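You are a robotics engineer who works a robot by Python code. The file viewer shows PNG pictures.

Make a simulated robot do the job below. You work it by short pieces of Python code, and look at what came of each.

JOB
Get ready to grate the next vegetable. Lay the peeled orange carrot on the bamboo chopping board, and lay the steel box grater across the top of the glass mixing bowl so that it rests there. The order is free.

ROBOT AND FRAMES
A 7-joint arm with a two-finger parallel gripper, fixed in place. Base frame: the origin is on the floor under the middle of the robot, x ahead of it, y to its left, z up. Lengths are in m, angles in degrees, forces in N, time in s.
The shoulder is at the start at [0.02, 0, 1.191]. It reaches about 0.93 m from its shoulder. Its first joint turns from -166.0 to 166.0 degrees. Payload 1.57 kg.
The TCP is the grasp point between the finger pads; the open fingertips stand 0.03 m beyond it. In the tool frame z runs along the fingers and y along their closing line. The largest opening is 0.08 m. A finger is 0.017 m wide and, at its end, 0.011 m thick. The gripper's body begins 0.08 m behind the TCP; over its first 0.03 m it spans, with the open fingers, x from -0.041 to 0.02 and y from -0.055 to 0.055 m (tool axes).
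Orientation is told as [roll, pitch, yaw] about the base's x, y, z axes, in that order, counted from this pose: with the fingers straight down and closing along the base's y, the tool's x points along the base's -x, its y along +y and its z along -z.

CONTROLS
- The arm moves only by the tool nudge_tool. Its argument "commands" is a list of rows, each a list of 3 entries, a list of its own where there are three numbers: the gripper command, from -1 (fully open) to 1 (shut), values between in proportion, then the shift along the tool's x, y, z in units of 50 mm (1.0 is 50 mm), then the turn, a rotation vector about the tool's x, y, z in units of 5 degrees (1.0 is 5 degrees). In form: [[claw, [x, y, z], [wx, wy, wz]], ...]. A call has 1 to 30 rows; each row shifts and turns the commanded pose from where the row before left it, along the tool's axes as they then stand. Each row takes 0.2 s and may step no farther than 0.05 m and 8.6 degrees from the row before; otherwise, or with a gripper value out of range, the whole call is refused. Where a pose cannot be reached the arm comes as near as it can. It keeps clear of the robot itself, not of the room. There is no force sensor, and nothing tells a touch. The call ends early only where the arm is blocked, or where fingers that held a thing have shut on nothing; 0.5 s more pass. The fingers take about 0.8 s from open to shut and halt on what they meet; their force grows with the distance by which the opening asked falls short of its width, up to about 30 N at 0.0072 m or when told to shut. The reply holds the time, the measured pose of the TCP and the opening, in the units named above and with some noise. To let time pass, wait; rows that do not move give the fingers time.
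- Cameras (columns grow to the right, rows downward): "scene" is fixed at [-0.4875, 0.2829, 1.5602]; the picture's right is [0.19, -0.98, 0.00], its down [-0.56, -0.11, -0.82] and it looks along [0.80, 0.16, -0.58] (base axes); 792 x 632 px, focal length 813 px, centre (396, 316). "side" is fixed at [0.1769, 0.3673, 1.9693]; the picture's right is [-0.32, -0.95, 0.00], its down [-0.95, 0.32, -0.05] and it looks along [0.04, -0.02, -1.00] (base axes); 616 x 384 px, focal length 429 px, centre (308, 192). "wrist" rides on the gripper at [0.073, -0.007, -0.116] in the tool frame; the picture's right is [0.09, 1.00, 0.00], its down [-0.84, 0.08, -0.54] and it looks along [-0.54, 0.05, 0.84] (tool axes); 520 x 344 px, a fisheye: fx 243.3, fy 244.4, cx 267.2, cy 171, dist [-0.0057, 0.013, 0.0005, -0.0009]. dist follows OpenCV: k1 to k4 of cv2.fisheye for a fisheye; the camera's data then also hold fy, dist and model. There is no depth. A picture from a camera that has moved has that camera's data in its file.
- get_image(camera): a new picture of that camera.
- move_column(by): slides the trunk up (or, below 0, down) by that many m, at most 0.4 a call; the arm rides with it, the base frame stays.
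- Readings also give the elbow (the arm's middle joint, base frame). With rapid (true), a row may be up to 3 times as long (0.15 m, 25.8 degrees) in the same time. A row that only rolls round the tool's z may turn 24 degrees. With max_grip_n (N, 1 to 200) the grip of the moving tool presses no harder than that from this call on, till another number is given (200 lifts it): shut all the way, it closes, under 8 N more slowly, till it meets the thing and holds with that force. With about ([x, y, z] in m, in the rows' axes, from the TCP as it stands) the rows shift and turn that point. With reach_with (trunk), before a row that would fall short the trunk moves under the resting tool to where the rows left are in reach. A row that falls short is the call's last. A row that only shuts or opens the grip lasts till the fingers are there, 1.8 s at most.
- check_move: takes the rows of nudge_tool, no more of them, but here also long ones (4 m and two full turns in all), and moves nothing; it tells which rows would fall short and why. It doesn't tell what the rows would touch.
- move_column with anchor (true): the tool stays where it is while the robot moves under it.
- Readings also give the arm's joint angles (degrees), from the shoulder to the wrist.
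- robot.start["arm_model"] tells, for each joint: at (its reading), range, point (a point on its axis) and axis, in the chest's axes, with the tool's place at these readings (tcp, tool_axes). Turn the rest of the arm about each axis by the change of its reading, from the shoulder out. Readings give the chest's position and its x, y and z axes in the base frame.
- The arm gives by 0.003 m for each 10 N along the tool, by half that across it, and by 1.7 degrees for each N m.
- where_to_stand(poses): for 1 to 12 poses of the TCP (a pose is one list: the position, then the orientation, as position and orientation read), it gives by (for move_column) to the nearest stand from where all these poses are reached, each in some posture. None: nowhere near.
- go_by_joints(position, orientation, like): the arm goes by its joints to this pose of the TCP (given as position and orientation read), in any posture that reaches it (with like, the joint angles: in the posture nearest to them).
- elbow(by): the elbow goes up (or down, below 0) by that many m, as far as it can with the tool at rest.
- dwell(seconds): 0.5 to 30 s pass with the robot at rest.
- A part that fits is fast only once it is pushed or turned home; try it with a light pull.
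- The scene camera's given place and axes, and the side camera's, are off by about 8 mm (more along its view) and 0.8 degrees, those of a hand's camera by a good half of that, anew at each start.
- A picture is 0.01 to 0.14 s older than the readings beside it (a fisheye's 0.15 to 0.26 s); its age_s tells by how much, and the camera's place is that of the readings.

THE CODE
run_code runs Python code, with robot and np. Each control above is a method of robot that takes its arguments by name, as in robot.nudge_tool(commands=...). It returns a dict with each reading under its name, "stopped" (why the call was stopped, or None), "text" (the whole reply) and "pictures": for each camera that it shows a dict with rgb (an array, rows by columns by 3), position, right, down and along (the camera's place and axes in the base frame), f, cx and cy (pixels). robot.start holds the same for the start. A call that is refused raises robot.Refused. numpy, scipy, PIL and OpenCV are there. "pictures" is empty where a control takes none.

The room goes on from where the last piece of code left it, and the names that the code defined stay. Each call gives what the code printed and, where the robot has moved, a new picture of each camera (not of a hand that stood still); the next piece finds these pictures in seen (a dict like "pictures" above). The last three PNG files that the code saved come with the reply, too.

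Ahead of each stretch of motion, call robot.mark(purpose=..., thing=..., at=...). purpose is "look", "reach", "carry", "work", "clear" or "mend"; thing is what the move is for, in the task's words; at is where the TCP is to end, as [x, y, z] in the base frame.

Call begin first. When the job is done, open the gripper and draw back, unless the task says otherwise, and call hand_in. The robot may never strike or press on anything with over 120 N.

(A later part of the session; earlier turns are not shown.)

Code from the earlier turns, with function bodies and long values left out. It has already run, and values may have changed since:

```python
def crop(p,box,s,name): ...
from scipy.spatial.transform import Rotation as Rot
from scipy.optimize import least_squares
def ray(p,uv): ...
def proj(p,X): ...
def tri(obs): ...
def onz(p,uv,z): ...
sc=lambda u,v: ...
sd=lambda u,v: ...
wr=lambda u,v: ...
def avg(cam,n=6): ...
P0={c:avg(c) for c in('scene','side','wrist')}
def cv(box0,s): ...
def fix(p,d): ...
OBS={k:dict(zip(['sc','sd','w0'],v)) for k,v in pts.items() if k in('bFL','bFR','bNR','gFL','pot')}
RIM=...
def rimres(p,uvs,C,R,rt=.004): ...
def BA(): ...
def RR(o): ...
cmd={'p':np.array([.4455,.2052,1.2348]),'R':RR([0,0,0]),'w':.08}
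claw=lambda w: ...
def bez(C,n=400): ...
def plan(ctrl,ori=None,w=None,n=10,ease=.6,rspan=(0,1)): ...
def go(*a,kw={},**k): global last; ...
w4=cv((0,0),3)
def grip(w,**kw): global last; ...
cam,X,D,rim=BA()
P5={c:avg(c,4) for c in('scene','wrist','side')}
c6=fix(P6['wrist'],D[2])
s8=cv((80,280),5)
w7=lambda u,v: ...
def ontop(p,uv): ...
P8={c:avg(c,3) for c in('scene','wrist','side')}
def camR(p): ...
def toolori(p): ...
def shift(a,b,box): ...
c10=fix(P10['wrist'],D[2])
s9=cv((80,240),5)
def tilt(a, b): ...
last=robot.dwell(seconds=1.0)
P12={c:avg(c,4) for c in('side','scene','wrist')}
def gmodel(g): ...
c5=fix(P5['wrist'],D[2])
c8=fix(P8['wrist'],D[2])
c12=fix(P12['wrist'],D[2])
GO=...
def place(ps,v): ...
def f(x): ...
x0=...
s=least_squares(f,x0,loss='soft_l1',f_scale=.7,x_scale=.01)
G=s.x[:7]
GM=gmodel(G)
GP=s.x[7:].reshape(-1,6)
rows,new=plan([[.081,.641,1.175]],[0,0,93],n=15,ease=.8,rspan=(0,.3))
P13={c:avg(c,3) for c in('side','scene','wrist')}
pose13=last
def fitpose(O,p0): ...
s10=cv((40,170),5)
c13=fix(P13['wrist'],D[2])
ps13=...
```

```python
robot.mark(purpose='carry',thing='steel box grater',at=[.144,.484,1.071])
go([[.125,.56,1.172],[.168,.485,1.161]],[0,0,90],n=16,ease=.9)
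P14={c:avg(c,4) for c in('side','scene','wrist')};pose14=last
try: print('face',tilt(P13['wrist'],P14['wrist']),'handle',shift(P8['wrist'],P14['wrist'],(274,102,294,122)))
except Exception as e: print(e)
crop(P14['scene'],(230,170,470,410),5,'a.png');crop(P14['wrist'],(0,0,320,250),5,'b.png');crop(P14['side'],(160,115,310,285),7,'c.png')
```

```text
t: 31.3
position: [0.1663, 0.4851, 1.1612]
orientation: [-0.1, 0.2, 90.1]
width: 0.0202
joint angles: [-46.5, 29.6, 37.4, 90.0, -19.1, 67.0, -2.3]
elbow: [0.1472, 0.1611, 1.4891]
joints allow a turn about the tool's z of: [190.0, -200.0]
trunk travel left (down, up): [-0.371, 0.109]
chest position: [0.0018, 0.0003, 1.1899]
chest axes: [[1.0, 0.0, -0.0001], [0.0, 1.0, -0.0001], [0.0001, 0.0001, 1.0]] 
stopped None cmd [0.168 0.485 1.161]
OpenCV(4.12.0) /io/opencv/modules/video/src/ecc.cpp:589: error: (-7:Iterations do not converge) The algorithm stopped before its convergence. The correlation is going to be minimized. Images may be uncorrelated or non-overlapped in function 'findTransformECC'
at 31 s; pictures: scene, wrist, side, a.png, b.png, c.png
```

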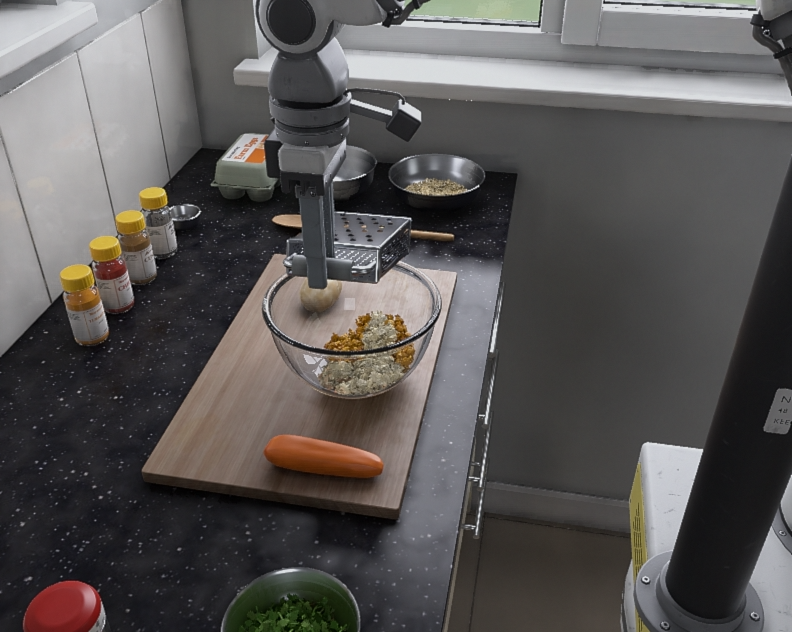

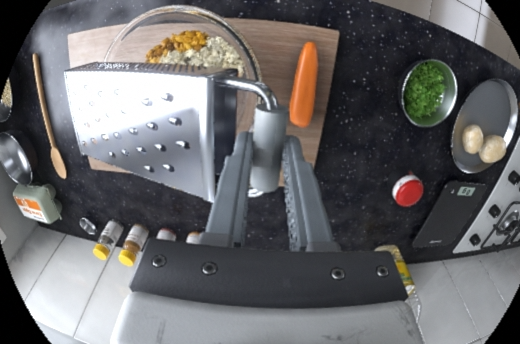

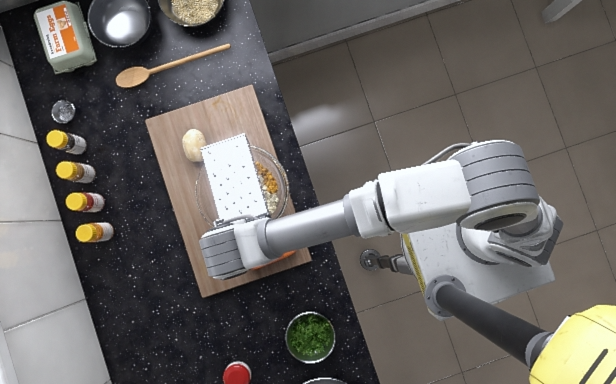

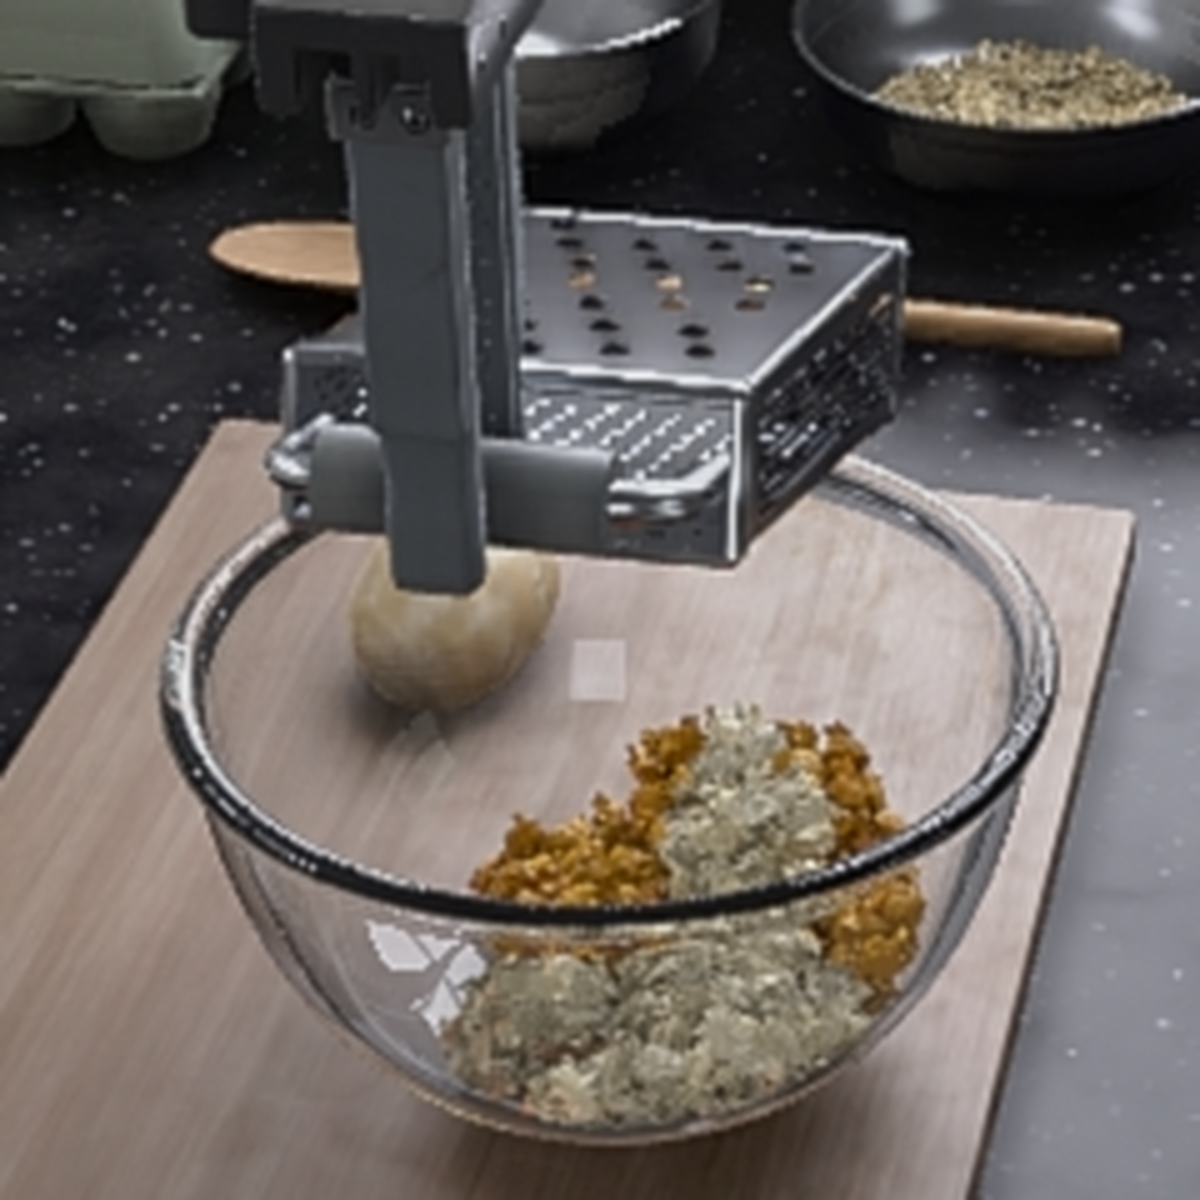

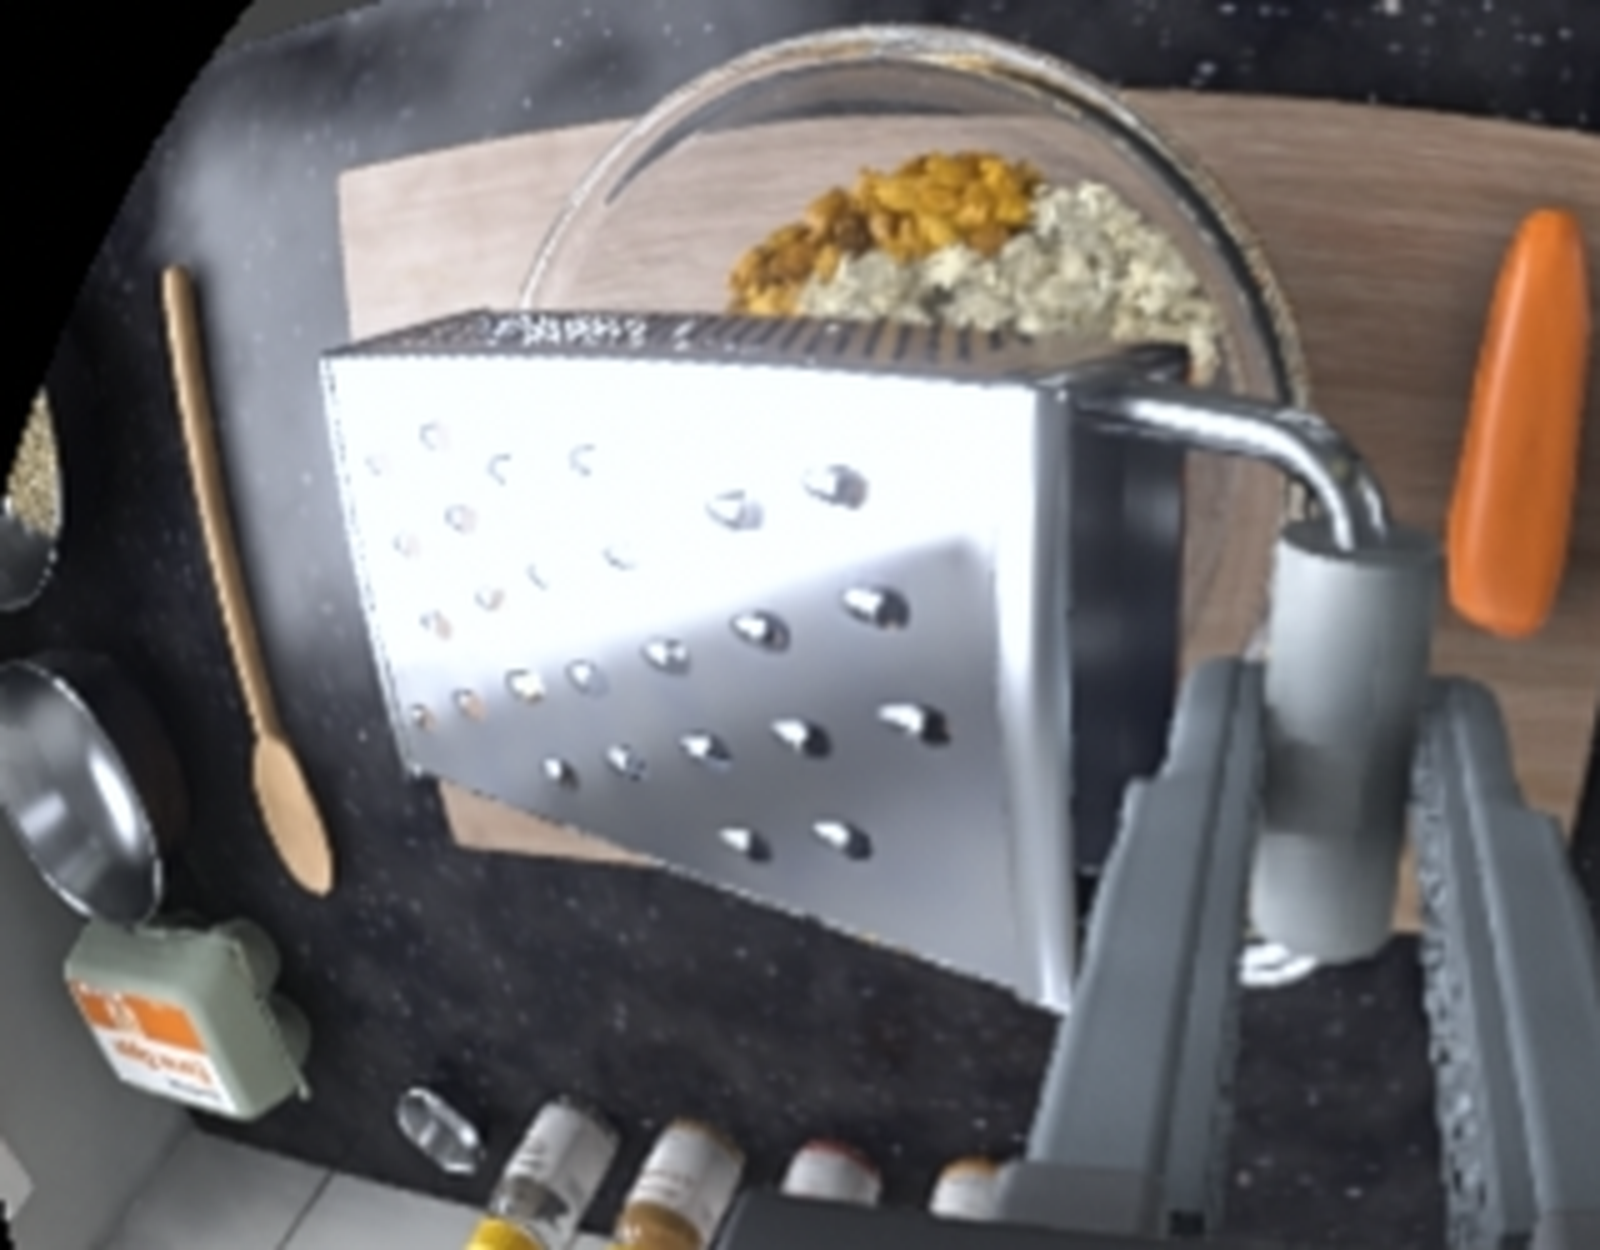

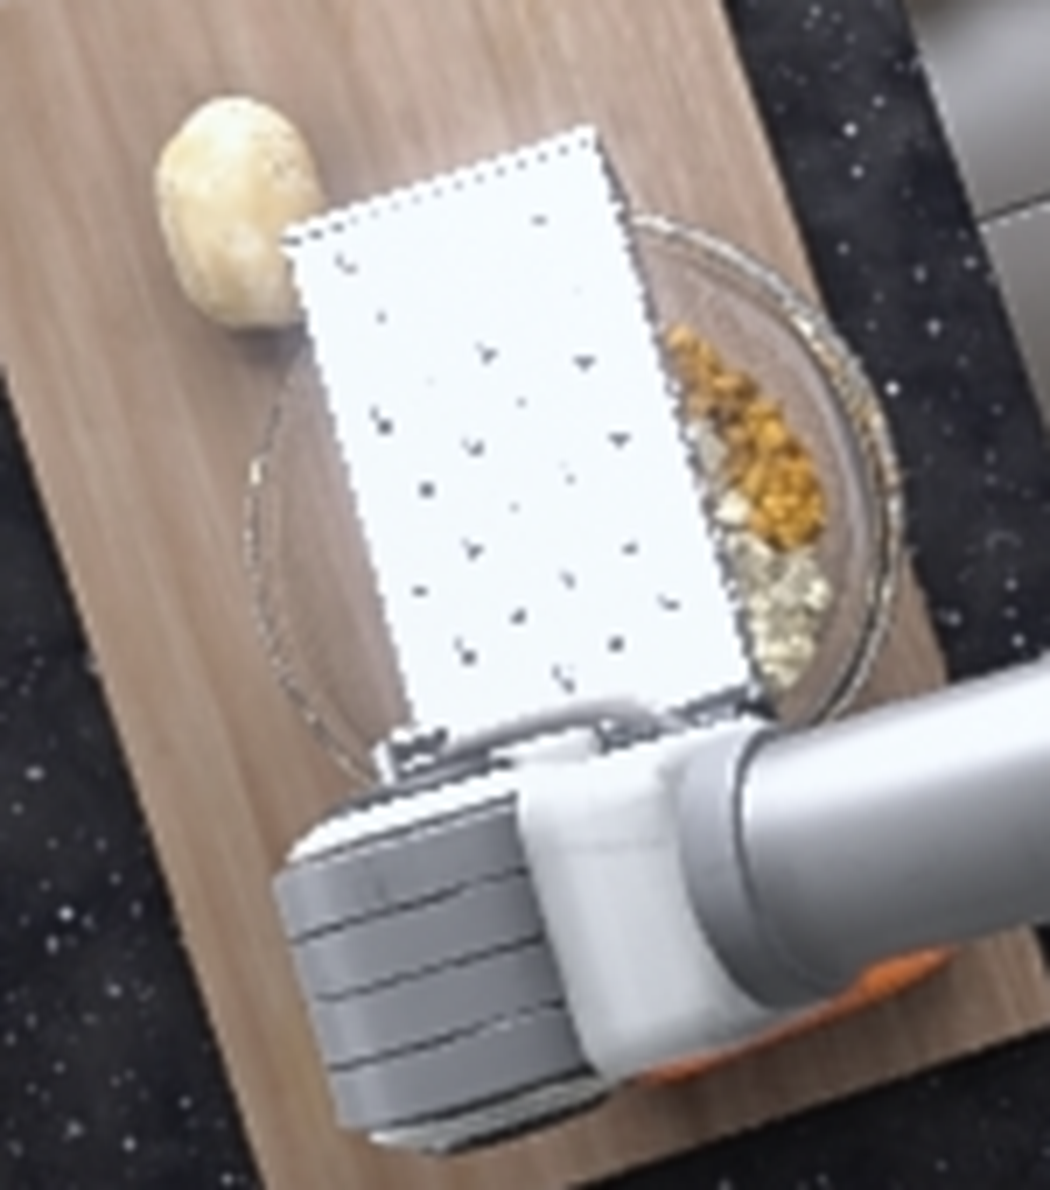

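```python
s11=cv((230,170),5);w8=cv((0,0),5);d5=cv((160,115),7);c14=fix(P14['wrist'],D[2])
ps14,fe,ne=fitpose([('FR',cam['sc'],s11(910,240)),('FRlow',cam['sc'],s11(897,418)),('NR',cam['sc'],s11(745,392)),('NRlow',cam['sc'],s11(736,567)),('NL',cam['sc'],s11(281,353)),('hR',cam['sc'],s11(609,502)),
 ('FR',c14,w8(318,356)),('FRlow',c14,w8(482,309)),('FL',c14,w8(410,773)),('NR',c14,w8(1066,384)),('NRlow',c14,w8(1189,344)),('hR',c14,w8(1360,538)),
 ('FL',cam['sd'],d5(280,234)),('FR',cam['sd'],d5(594,126))],ps13+[.086,-.155,-.01,0,0,-.05])
rw=[w8(*a) for a in[(520,295),(560,205),(650,108),(770,42),(900,22),(1030,48),(1140,115),(1240,230),(1305,380)]]
print(np.round(rimres(c14,rw,rim[:3],rim[3]),1))
s=least_squares(lambda x:np.r_[rimres(c14,rw,x[:3],x[3]),rimres(cam['sc'],RIM['sc'],x[:3],x[3]),rimres(cam['sd'],RIM['sd'],x[:3],x[3])],rim,x_scale=.01,diff_step=1e-4);print('rim all',s.x,np.round(s.fun,1))
s=least_squares(lambda x:rimres(c14,rw,np.r_[x[:2],rim[2]],x[2]),rim[[0,1,3]],x_scale=.01,diff_step=1e-4);print('rim wrist',s.x)
print('board',proj(c14,X['bFR'])-w8(337,173),proj(c14,X['bFL'])-w8(454,848))
for k,uv in(('FL',(280,234)),('FR',(594,126))):print(place(ps14,GM[k]),onz(cam['sd'],d5(*uv),place(ps14,GM[k])[2]))
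print(RR(pose14['orientation']).inv().apply(ps14[:3]-pose14['position']))
```

```text
handle [0.1676 0.4828 1.141 ] rpy [-0.3114 19.8228  0.2378] rms 0.55 
far edge [0.3689 0.4836 1.0455] [ 0.0919 -0.0002  0.0152] near edge [0.1928 0.4828 1.114 ] [-0.0842 -0.0009  0.0836]
[-0.5  0.2  0.1  0.7  1.2  1.2  0.2 -0.5  0.3]
rim all [0.2766 0.4835 1.0307 0.0992] [-0.4  0.2  0.1  0.6  1.   0.9 -0.1 -0.8 -0.1  0.3 -0.2 -1.1 -0.8 -0.4
 -0.2 -0.4 -1.1  0.2  0.3 -0.5 -1.  -1.4 -0.6  0.1  0.6  0.3  0.1  0.4
 -0.1  0.5  0.5  0.7  0.8  0.3 -0.4  0.4  0.3  0.9 -0.5  0. ]
rim wrist [0.2767 0.4817 0.0981]
board [[-0.5609  0.7606]] [[ 0.7786 -0.6095]]
[0.3832 0.5337 1.0859] [0.3838 0.5318 1.0859]
[0.3838 0.434  1.0864] [0.3844 0.4329 1.0864]
[ 0.0022 -0.0012  0.0202]
at 31 s; pictures: none, as the robot has not moved
```

```python
def sm(t,e=.9):
    t=np.clip(t,0,1);return t-e*np.sin(2*np.pi*t)/(2*np.pi)
def swing(piv,d,ang,n,nd,n0):
    rows=[];p,R=cmd['p'],cmd['R']
    for i in range(1,n+1):
        Q=Rot.from_rotvec([0,-ang*sm((i-n0)/(n-n0)),0],degrees=True)
        q=piv+np.array(d)*sm(i/nd)+Q.apply(cmd['p']-piv);Rn=Q*cmd['R']
        rows.append([1.,(R.inv().apply(q-p)/.05).tolist(),((R.inv()*Rn).as_rotvec(degrees=True)/5).tolist()]);p,R=q,Rn
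    return rows,{'p':p,'R':R}
rows,new=swing(fe,[.0027,-.0005,-.0112],18,15,5,3)
ck=robot.check_move(commands=rows)['text'];print(ck,new['p'])
if 'every row' in ck:
    robot.mark(purpose='carry',thing='steel box grater',at=[.143,.484,1.071])
    last=robot.nudge_tool(commands=rows);cmd.update(new);print(last['text'])
    P15={c:avg(c,4) for c in('side','scene','wrist')};pose15=last
    crop(P15['scene'],(230,190,470,430),5,'a.png');crop(P15['wrist'],(0,0,320,250),5,'b.png');crop(P15['side'],(160,115,310,285),7,'c.png')
```

```text
every row is in reach [0.1448 0.4845 1.0821]
t: 34.7
position: [0.1458, 0.4828, 1.0817]
orientation: [-18.1, 0.1, 89.9]
width: 0.0202
joint angles: [-62.7, 31.7, 27.5, 100.9, -39.7, 56.5, 20.9]
elbow: [0.1019, 0.1959, 1.4827]
joints allow a turn about the tool's z of: [170.0, -210.0]
trunk travel left (down, up): [-0.371, 0.109]
chest position: [0.0017, 0.0003, 1.1899]
chest axes: [[1.0, 0.0, 0.0], [0.0, 1.0, 0.0], [0.0, 0.0, 1.0]]
at 35 s; pictures: scene, wrist, side, a.png, b.png, c.png
```

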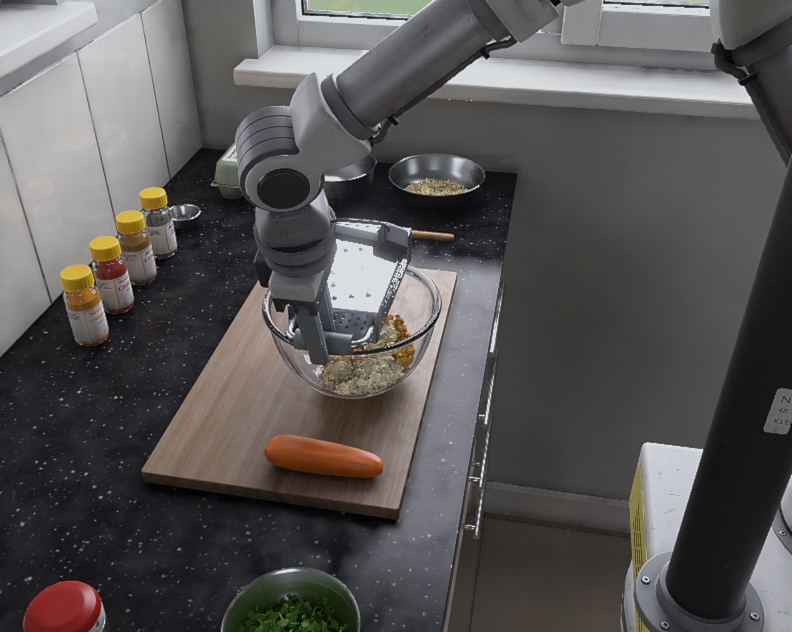

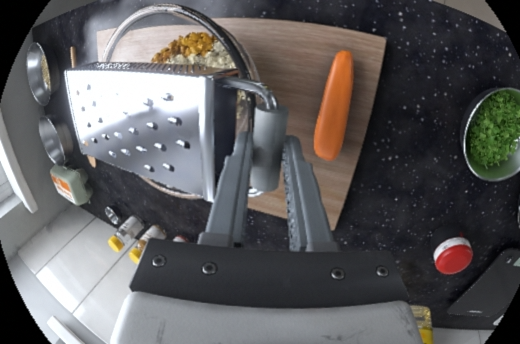

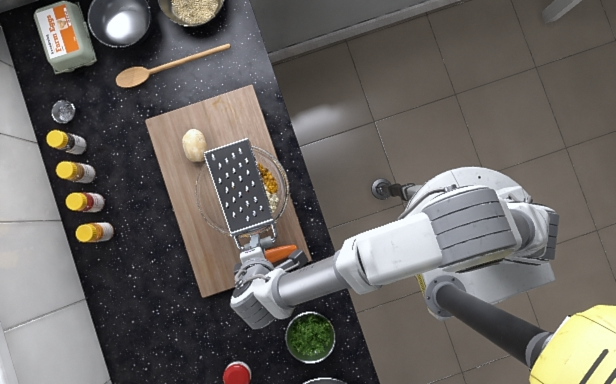

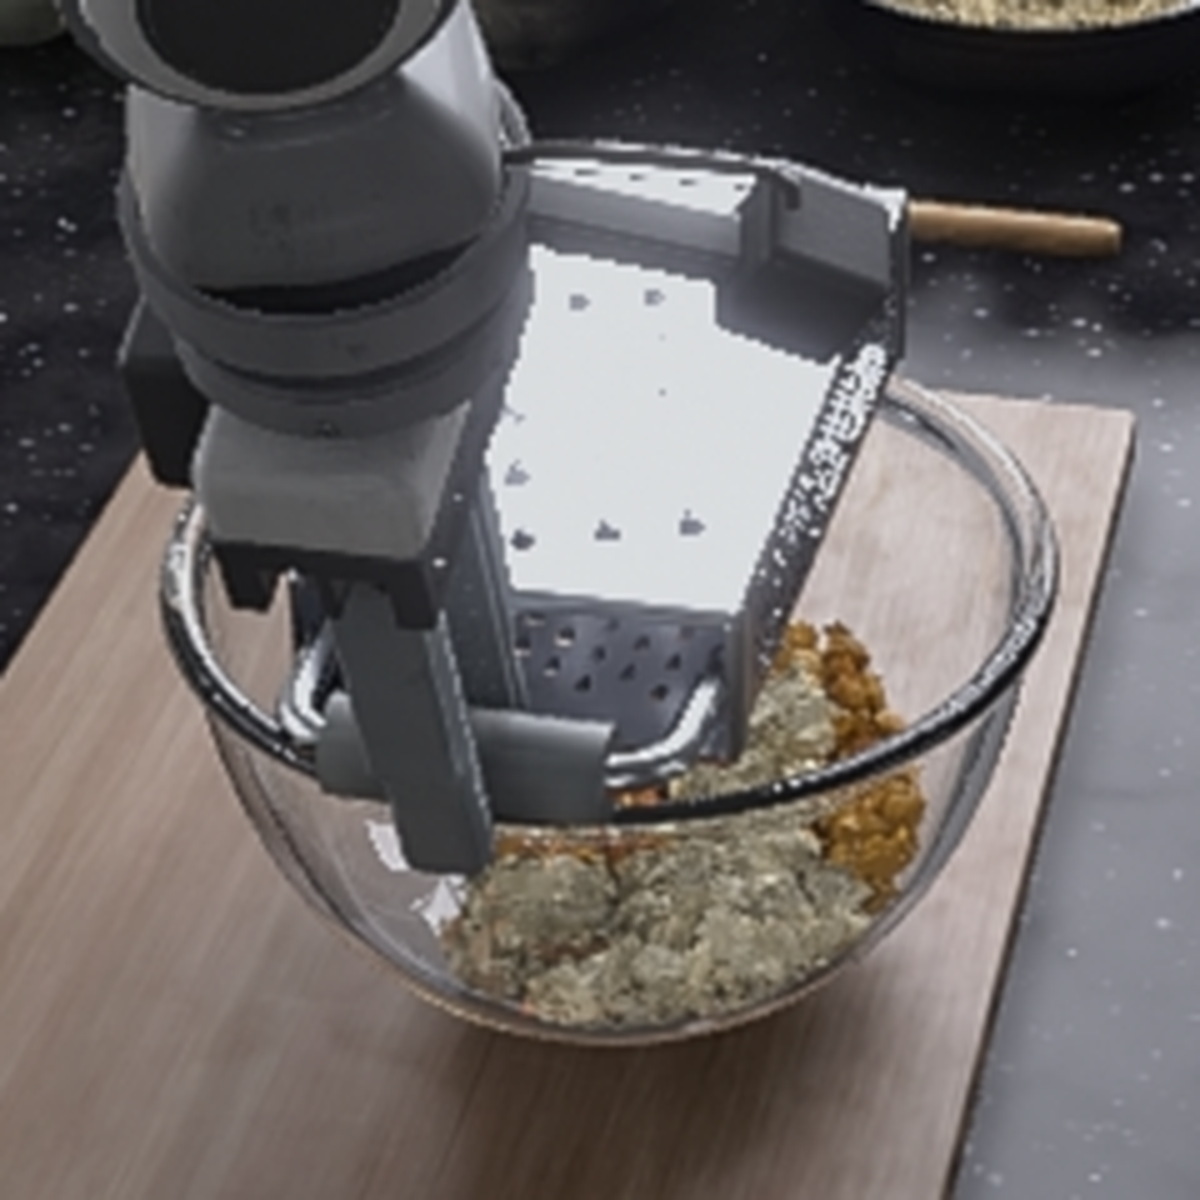

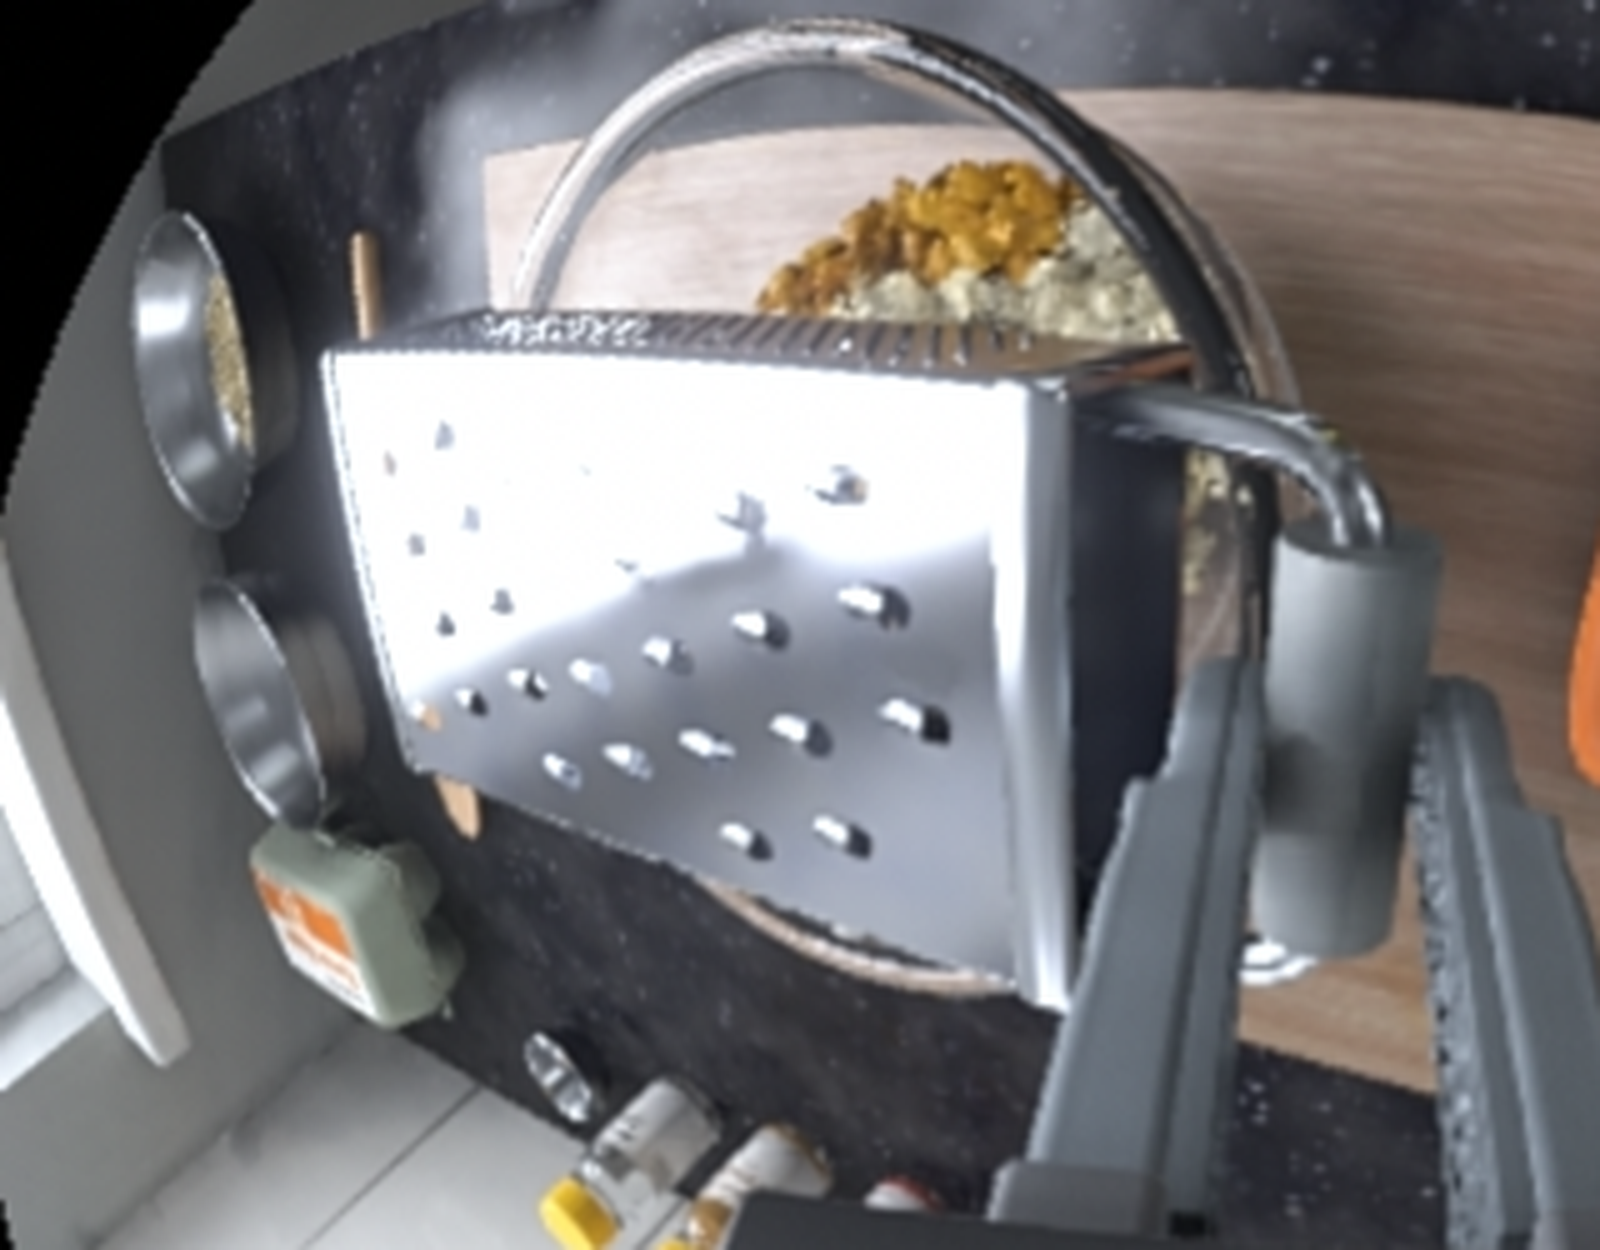

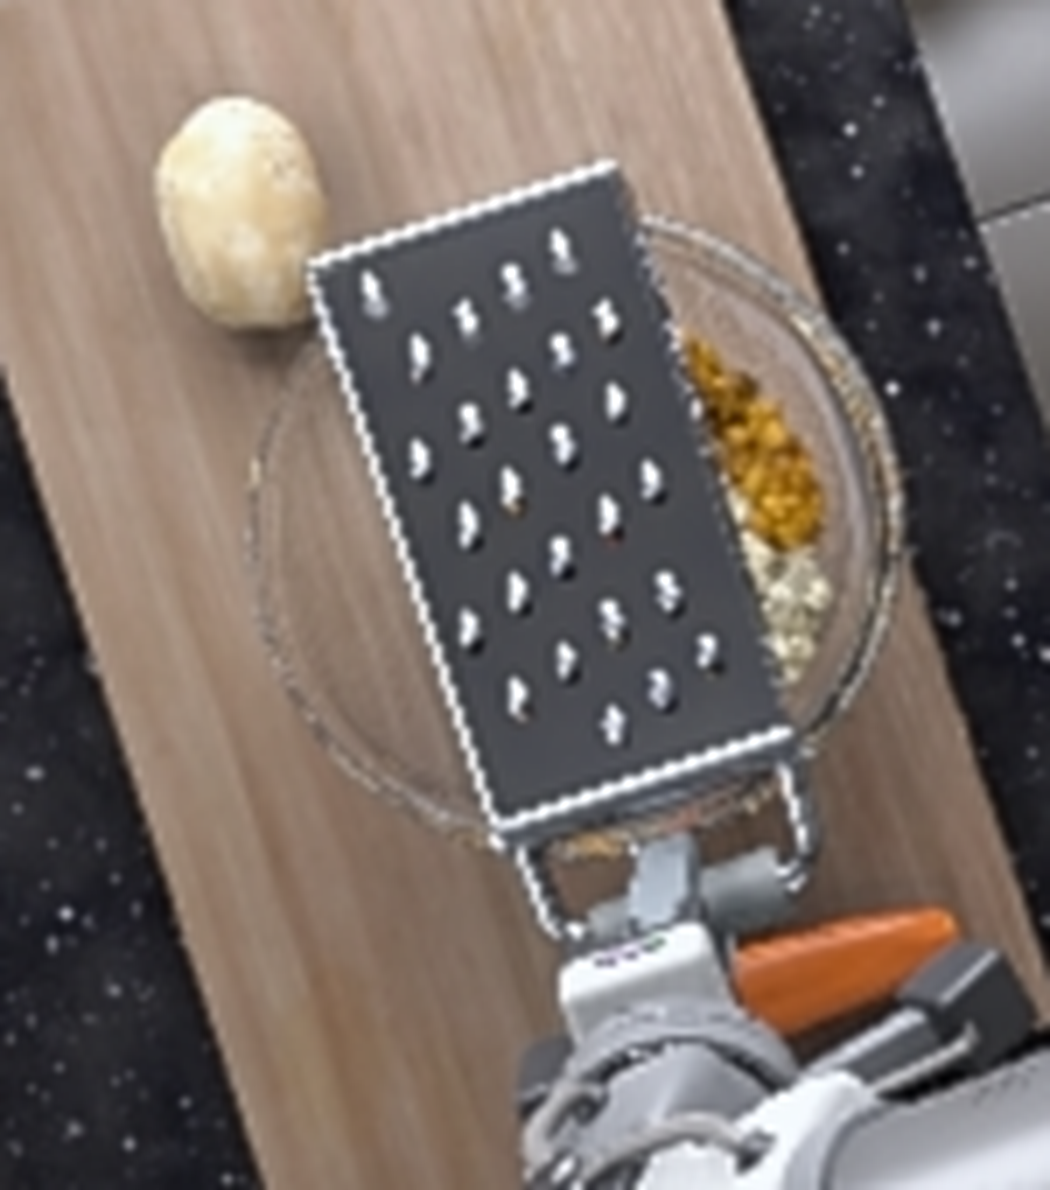

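```python
s12=cv((230,190),5);c15=fix(P15['wrist'],D[2])
rw2=[w8(*a) for a in[(512,295),(545,195),(620,100),(720,37),(830,17),(960,42),(1080,120),(1180,235),(1248,380),(1278,500)]]
print(np.round(rimres(c15,rw2,rim[:3],rim[3]),1))
s=least_squares(lambda x:np.r_[rimres(c15,rw2,x[:3],x[3]),rimres(c14,rw,x[:3],x[3]),rimres(cam['sc'],RIM['sc'],x[:3],x[3]),rimres(cam['sd'],RIM['sd'],x[:3],x[3])],rim,x_scale=.01,diff_step=1e-4);rim=s.x;print('rim',rim,np.round(s.fun[:10],1))
ps15,fe,ne=fitpose([('FR',cam['sc'],s12(910,192)),('FRlow',cam['sc'],s12(904,357)),('NR',cam['sc'],s12(735,627)),('NRlow',cam['sc'],s12(731,764)),('hR',cam['sc'],s12(606,772)),
 ('FR',c15,w8(320,352)),('FRlow',c15,w8(486,308)),('FL',c15,w8(413,771)),('NR',c15,w8(1066,384)),('NRlow',c15,w8(1192,345)),('hR',c15,w8(1360,538)),
 ('FL',cam['sd'],d5(307,262)),('FR',cam['sd'],d5(615,160)),('NL',cam['sd'],d5(500,854)),('NR',cam['sd'],d5(797,752))],np.r_[.152,.482,1.062,0,.03,0])
for k in('FLlow','FRlow','NLlow','NRlow'):q=place(ps15,GM[k])-rim[:3];print(k,q,np.hypot(*q[:2]).round(4))
for k,uv in(('FL',(307,262)),('FR',(615,160)),('NL',(500,854)),('NR',(797,752))):print(k,place(ps15,GM[k])-rim[:3],onz(cam['sd'],d5(*uv),place(ps15,GM[k])[2])-rim[:3])
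s=least_squares(lambda x:rimres(cam['sd'],RIM['sd'],np.r_[x[:2],rim[2]],x[2]),rim[[0,1,3]],x_scale=.01,diff_step=1e-4);print('rim side',s.x)
print('bowl shift',shift(P0['scene'],P15['scene'],(415,275,445,335)))
```

```text
[-1.9 -0.9 -1.  -0.6 -0.1  0.7  0.8  1.5  1.4  1.8]
rim [0.2761 0.4836 1.0305 0.0992] [-1.7 -0.6 -0.9 -0.6 -0.3  0.3  0.2  0.7  0.6  0.9]
handle [0.1518 0.4823 1.0633] rpy [ 0.195   2.1365 -0.094 ] rms 0.63 
far edge [0.3726 0.482  1.0335] [ 0.0965 -0.0017  0.0029] near edge [0.184  0.4823 1.0452] [-0.0921 -0.0014  0.0146]
FLlow [0.0966 0.0482 0.0031] 0.1079
FRlow [ 0.0964 -0.0515  0.0028] 0.1093
NLlow [-0.092   0.0457  0.0148] 0.1028
NRlow [-0.0922 -0.0484  0.0145] 0.1042
FL [0.0982 0.048  0.0462] [0.0991 0.0449 0.0462]
FR [ 0.098  -0.0516  0.0459] [ 0.0987 -0.0527  0.0459]
NL [-0.0908  0.0456  0.0486] [-0.0884  0.0449  0.0486]
NR [-0.0909 -0.0486  0.0483] [-0.0881 -0.0483  0.0483]
rim side [0.2764 0.4839 0.0998]
bowl shift (array([-0.0236,  0.115 ]), 0.974)
at 35 s; pictures: none, as the robot has not moved
```

```python
rows,new=swing(fe,[-.0028,.0012,-.0003],3.55,5,4,0)
robot.mark(purpose='carry',thing='steel box grater',at=new['p'].round(4).tolist())
last=robot.nudge_tool(commands=rows);cmd.update(new);print(last['text'],cmd['p'])
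P16={c:avg(c,4) for c in('side','scene','wrist')};pose16=last
crop(P16['scene'],(230,190,470,430),5,'a.png');crop(P16['wrist'],(0,0,320,250),5,'b.png');crop(P16['side'],(160,115,310,285),7,'c.png')
print('bowl shift',shift(P0['scene'],P16['scene'],(415,275,445,335)))
```

```text
t: 35.9
position: [0.1399, 0.4851, 1.0695]
orientation: [-21.4, 0.0, 89.9]
width: 0.0202
joint angles: [-66.3, 32.8, 25.5, 101.9, -43.7, 55.9, 25.9]
elbow: [0.0961, 0.2065, 1.475]
joints allow a turn about the tool's z of: [160.0, -210.0]
trunk travel left (down, up): [-0.371, 0.109]
chest position: [0.0017, 0.0001, 1.19]
chest axes: [[1.0, 0.0, 0.0], [0.0, 1.0, 0.0002], [0.0, -0.0002, 1.0]] [0.1395 0.4857 1.0676]
bowl shift (array([-0.018 ,  0.1472]), 0.973)
at 36 s; pictures: scene, wrist, side, a.png, b.png, c.png
```

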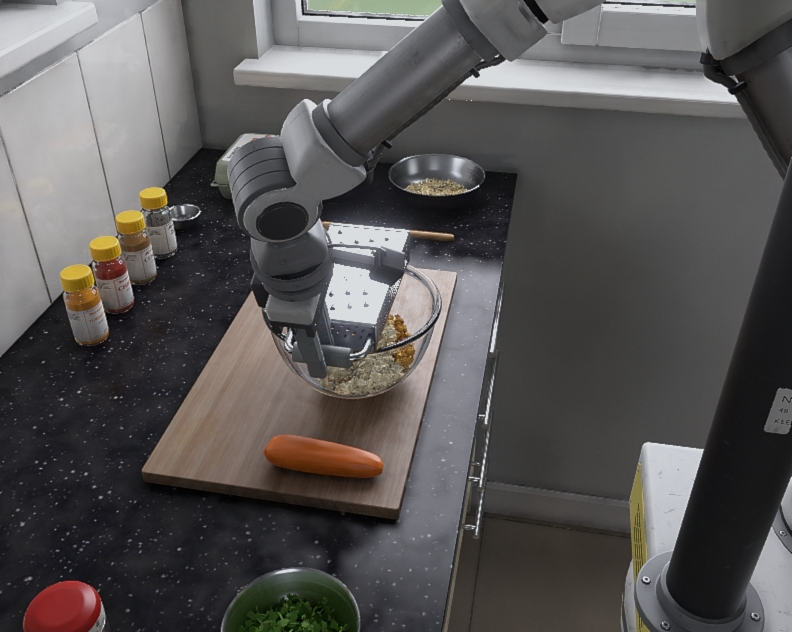

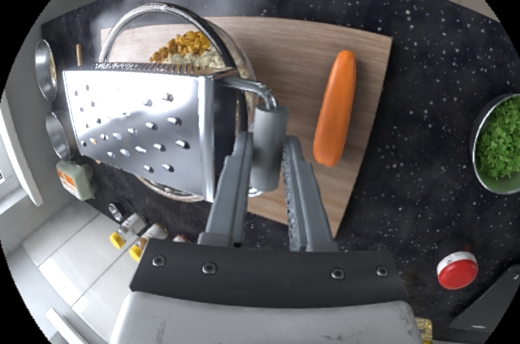

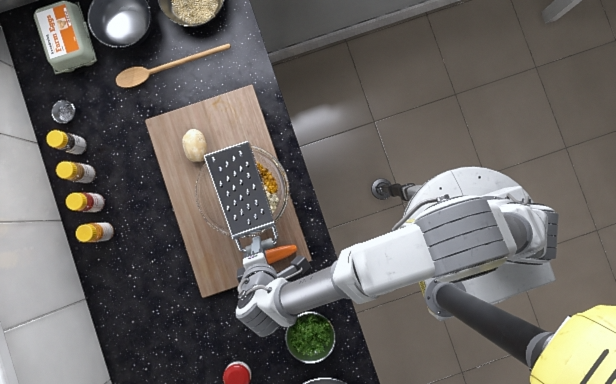

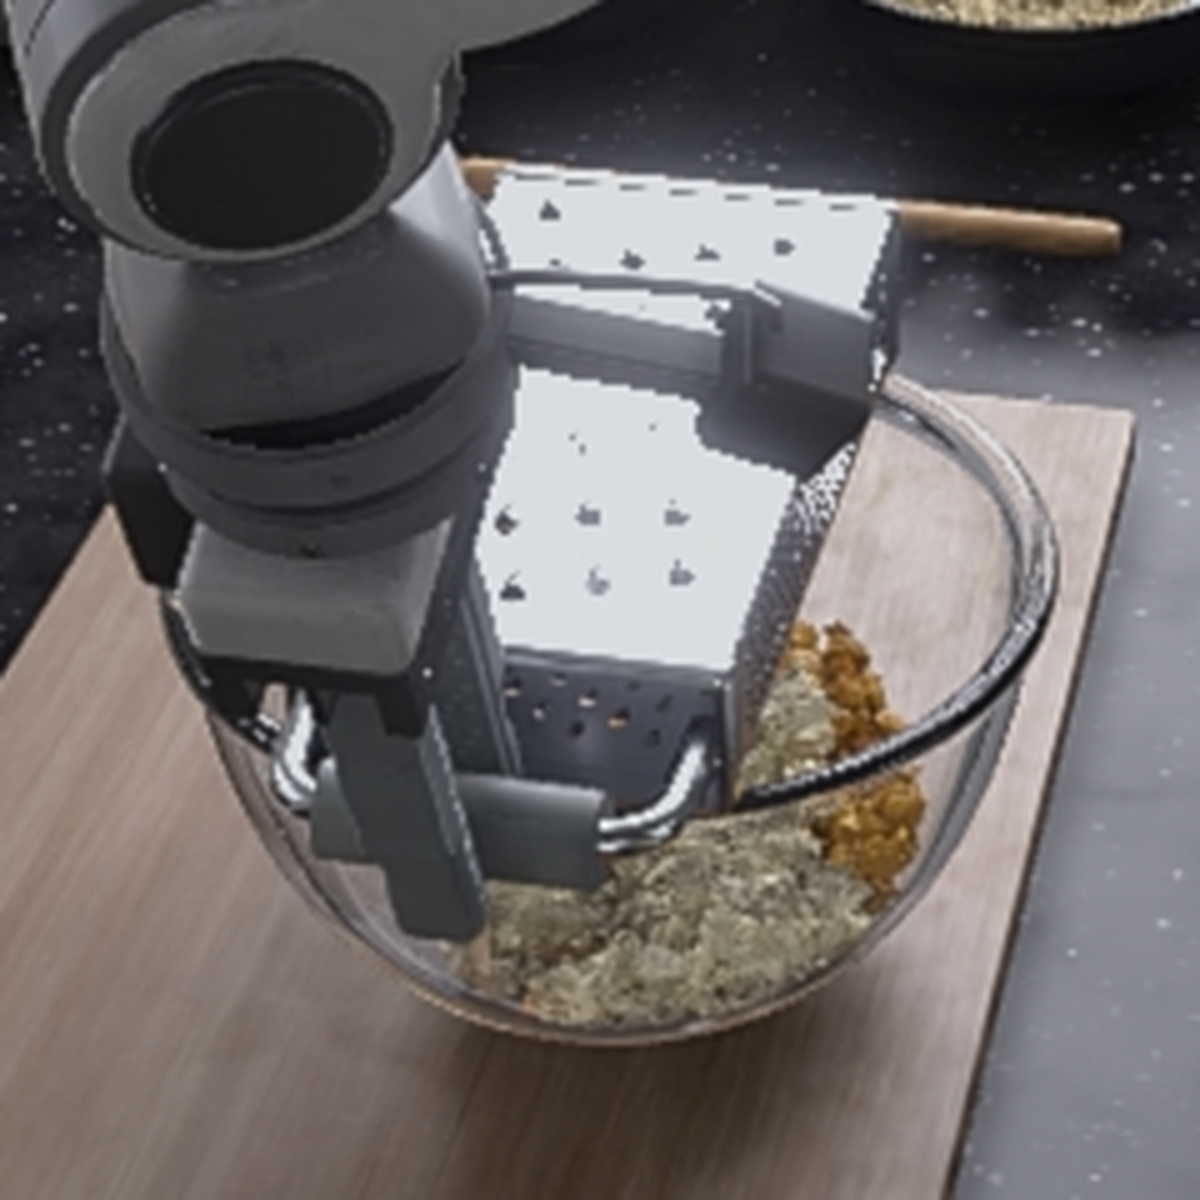

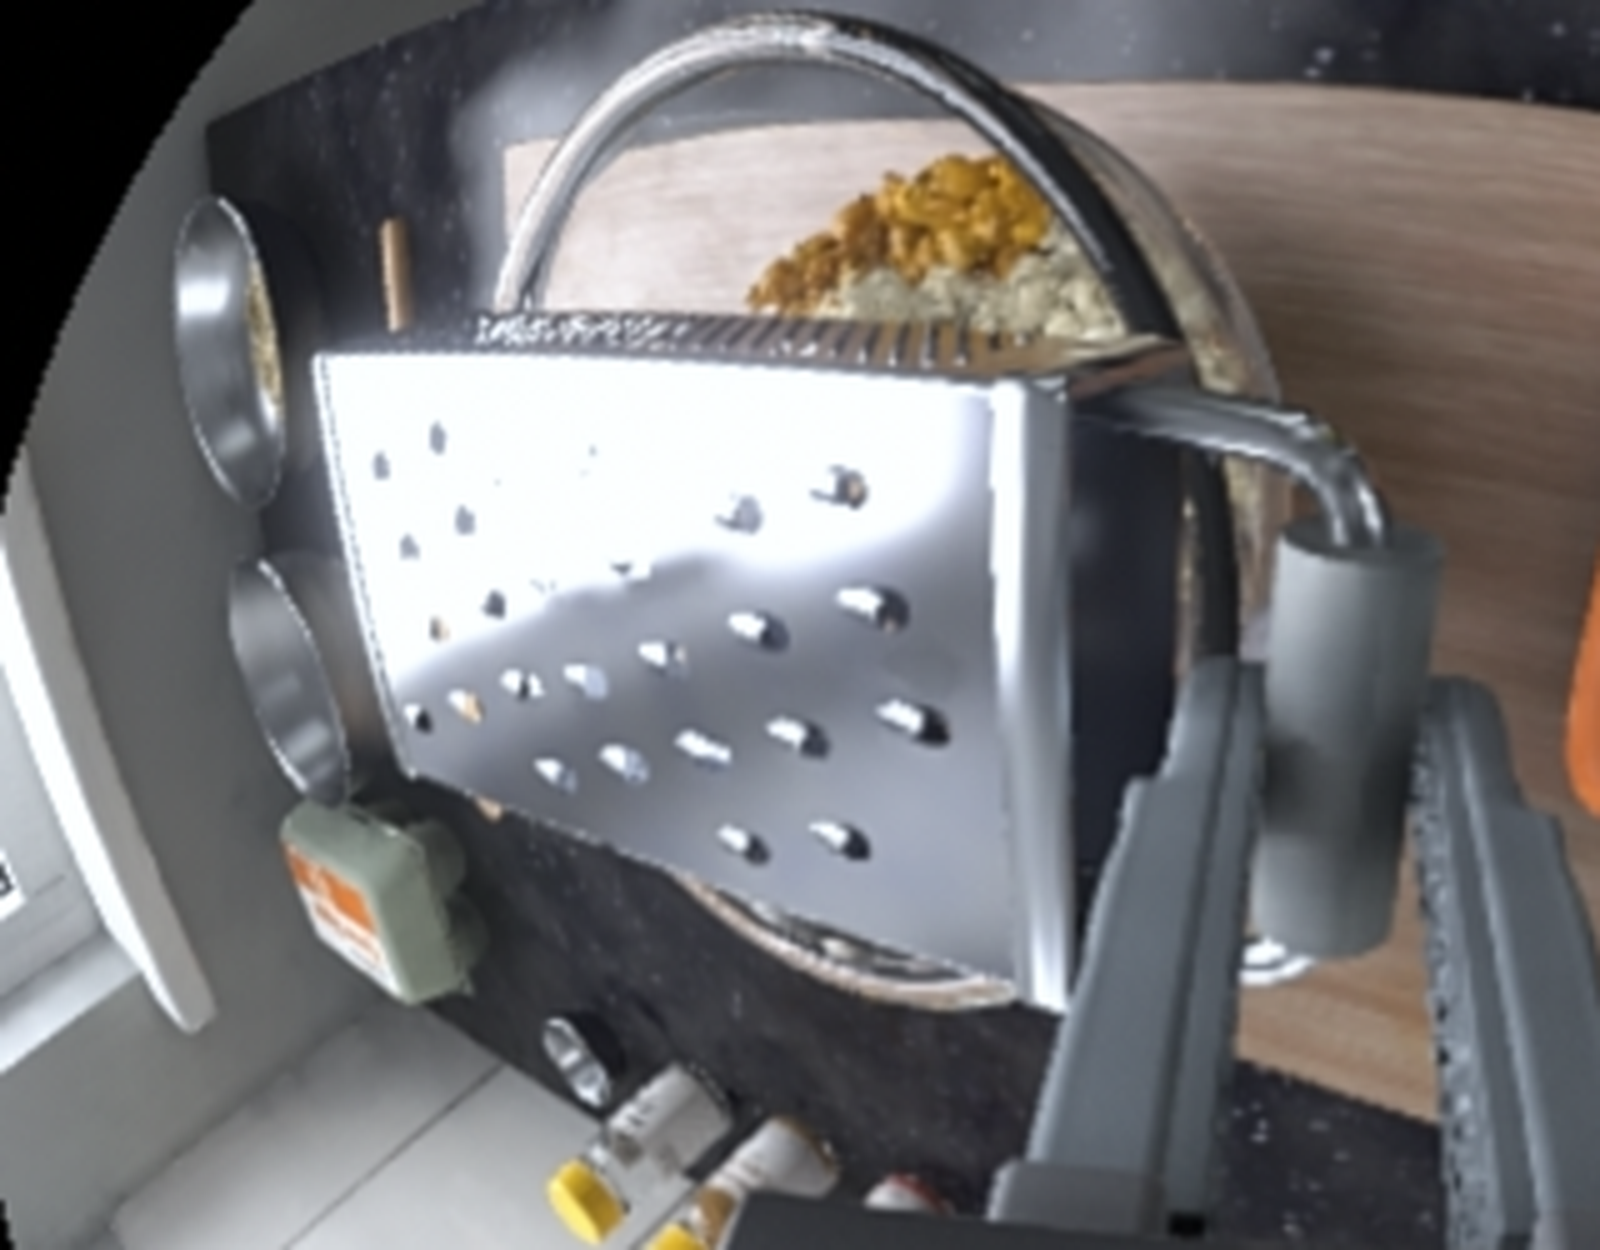

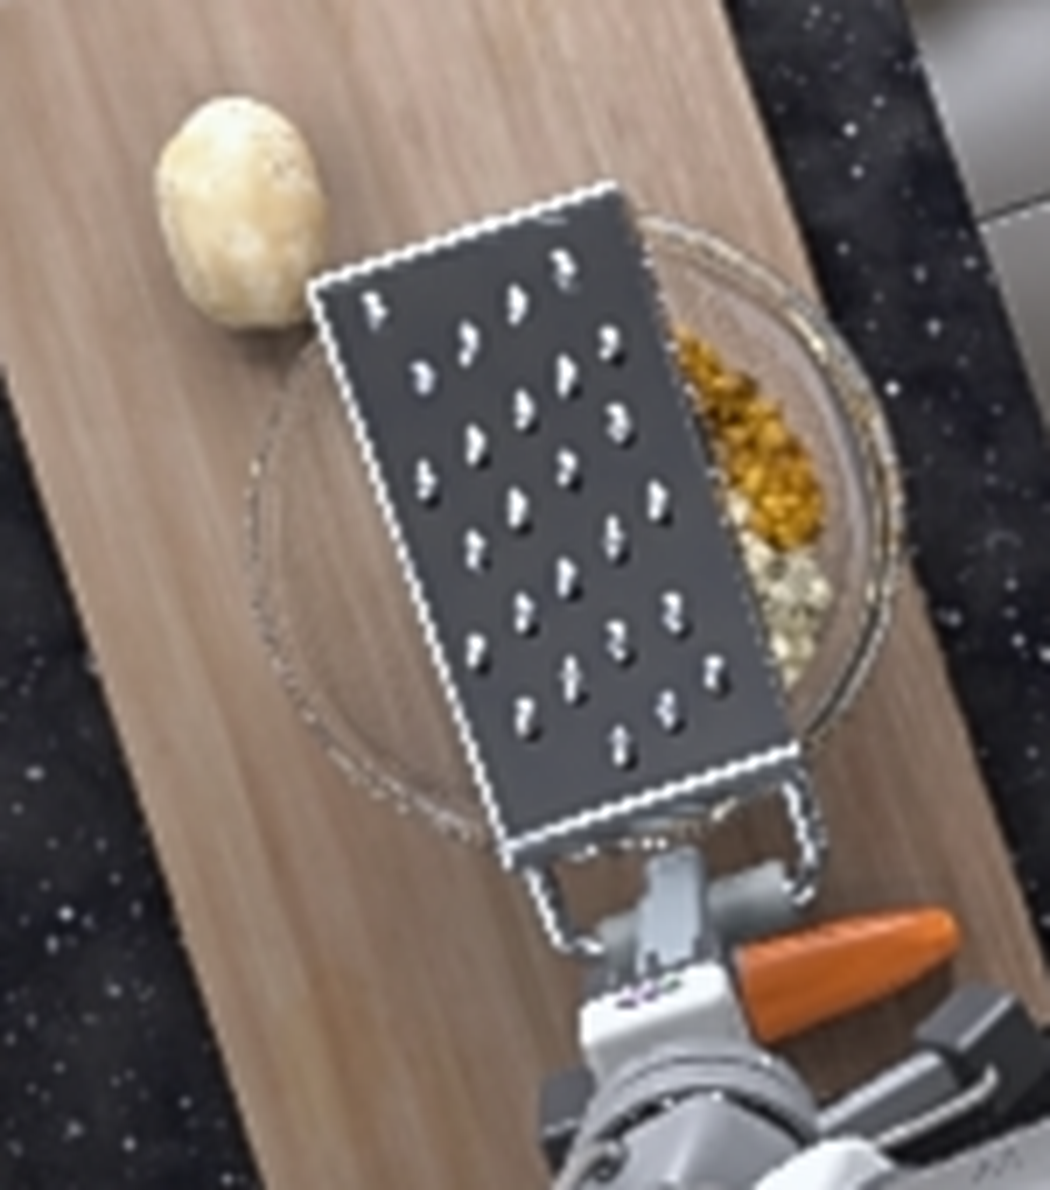

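```python
c16=fix(P16['wrist'],D[2])
sdo=(('FL',(307,285)),('FR',(618,180)),('NL',(508,871)),('NR',(803,768)))
ps16,fe,ne=fitpose([('FR',cam['sc'],s12(902,200)),('FL',cam['sc'],s12(500,165)),('FRlow',cam['sc'],s12(897,360)),('NR',cam['sc'],s12(728,684)),('NRlow',cam['sc'],s12(726,816)),('hR',cam['sc'],s12(600,838)),
 ('FR',c16,w8(312,355)),('FL',c16,w8(406,776)),('NR',c16,w8(1066,384)),('NRlow',c16,w8(1189,345)),('hR',c16,w8(1360,538))]+[(k,cam['sd'],d5(*uv)) for k,uv in sdo],ps15)
for k in('FLlow','FRlow','NLlow','NRlow'):q=place(ps16,GM[k])-rim[:3];print(k,q,np.hypot(*q[:2]).round(4))
for k,uv in sdo:print(k,place(ps16,GM[k])-rim[:3],onz(cam['sd'],d5(*uv),place(ps16,GM[k])[2])-rim[:3])
```

```text
handle [0.1464 0.4829 1.0506] rpy [ 0.0168 -1.7656 -0.0806] rms 0.74 
far edge [0.3687 0.4826 1.0359] [ 0.0926 -0.0011  0.0054] near edge [0.1798 0.4828 1.0347] [-0.0963 -0.0008  0.0042]
FLlow [0.0927 0.0488 0.0054] 0.1048
FRlow [ 0.0926 -0.0509  0.0054] 0.1057
NLlow [-0.0963  0.0463  0.0042] 0.1068
NRlow [-0.0964 -0.0479  0.0042] 0.1076
FL [0.0914 0.0488 0.0485] [0.092  0.0466 0.0485]
FR [ 0.0912 -0.0509  0.0485] [ 0.0921 -0.0519  0.0485]
NL [-0.0973  0.0463  0.038 ] [-0.0939  0.0462  0.038 ]
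NR [-0.0974 -0.0479  0.038 ] [-0.0931 -0.0476  0.038 ]
at 36 s; pictures: none, as the robot has not moved
```

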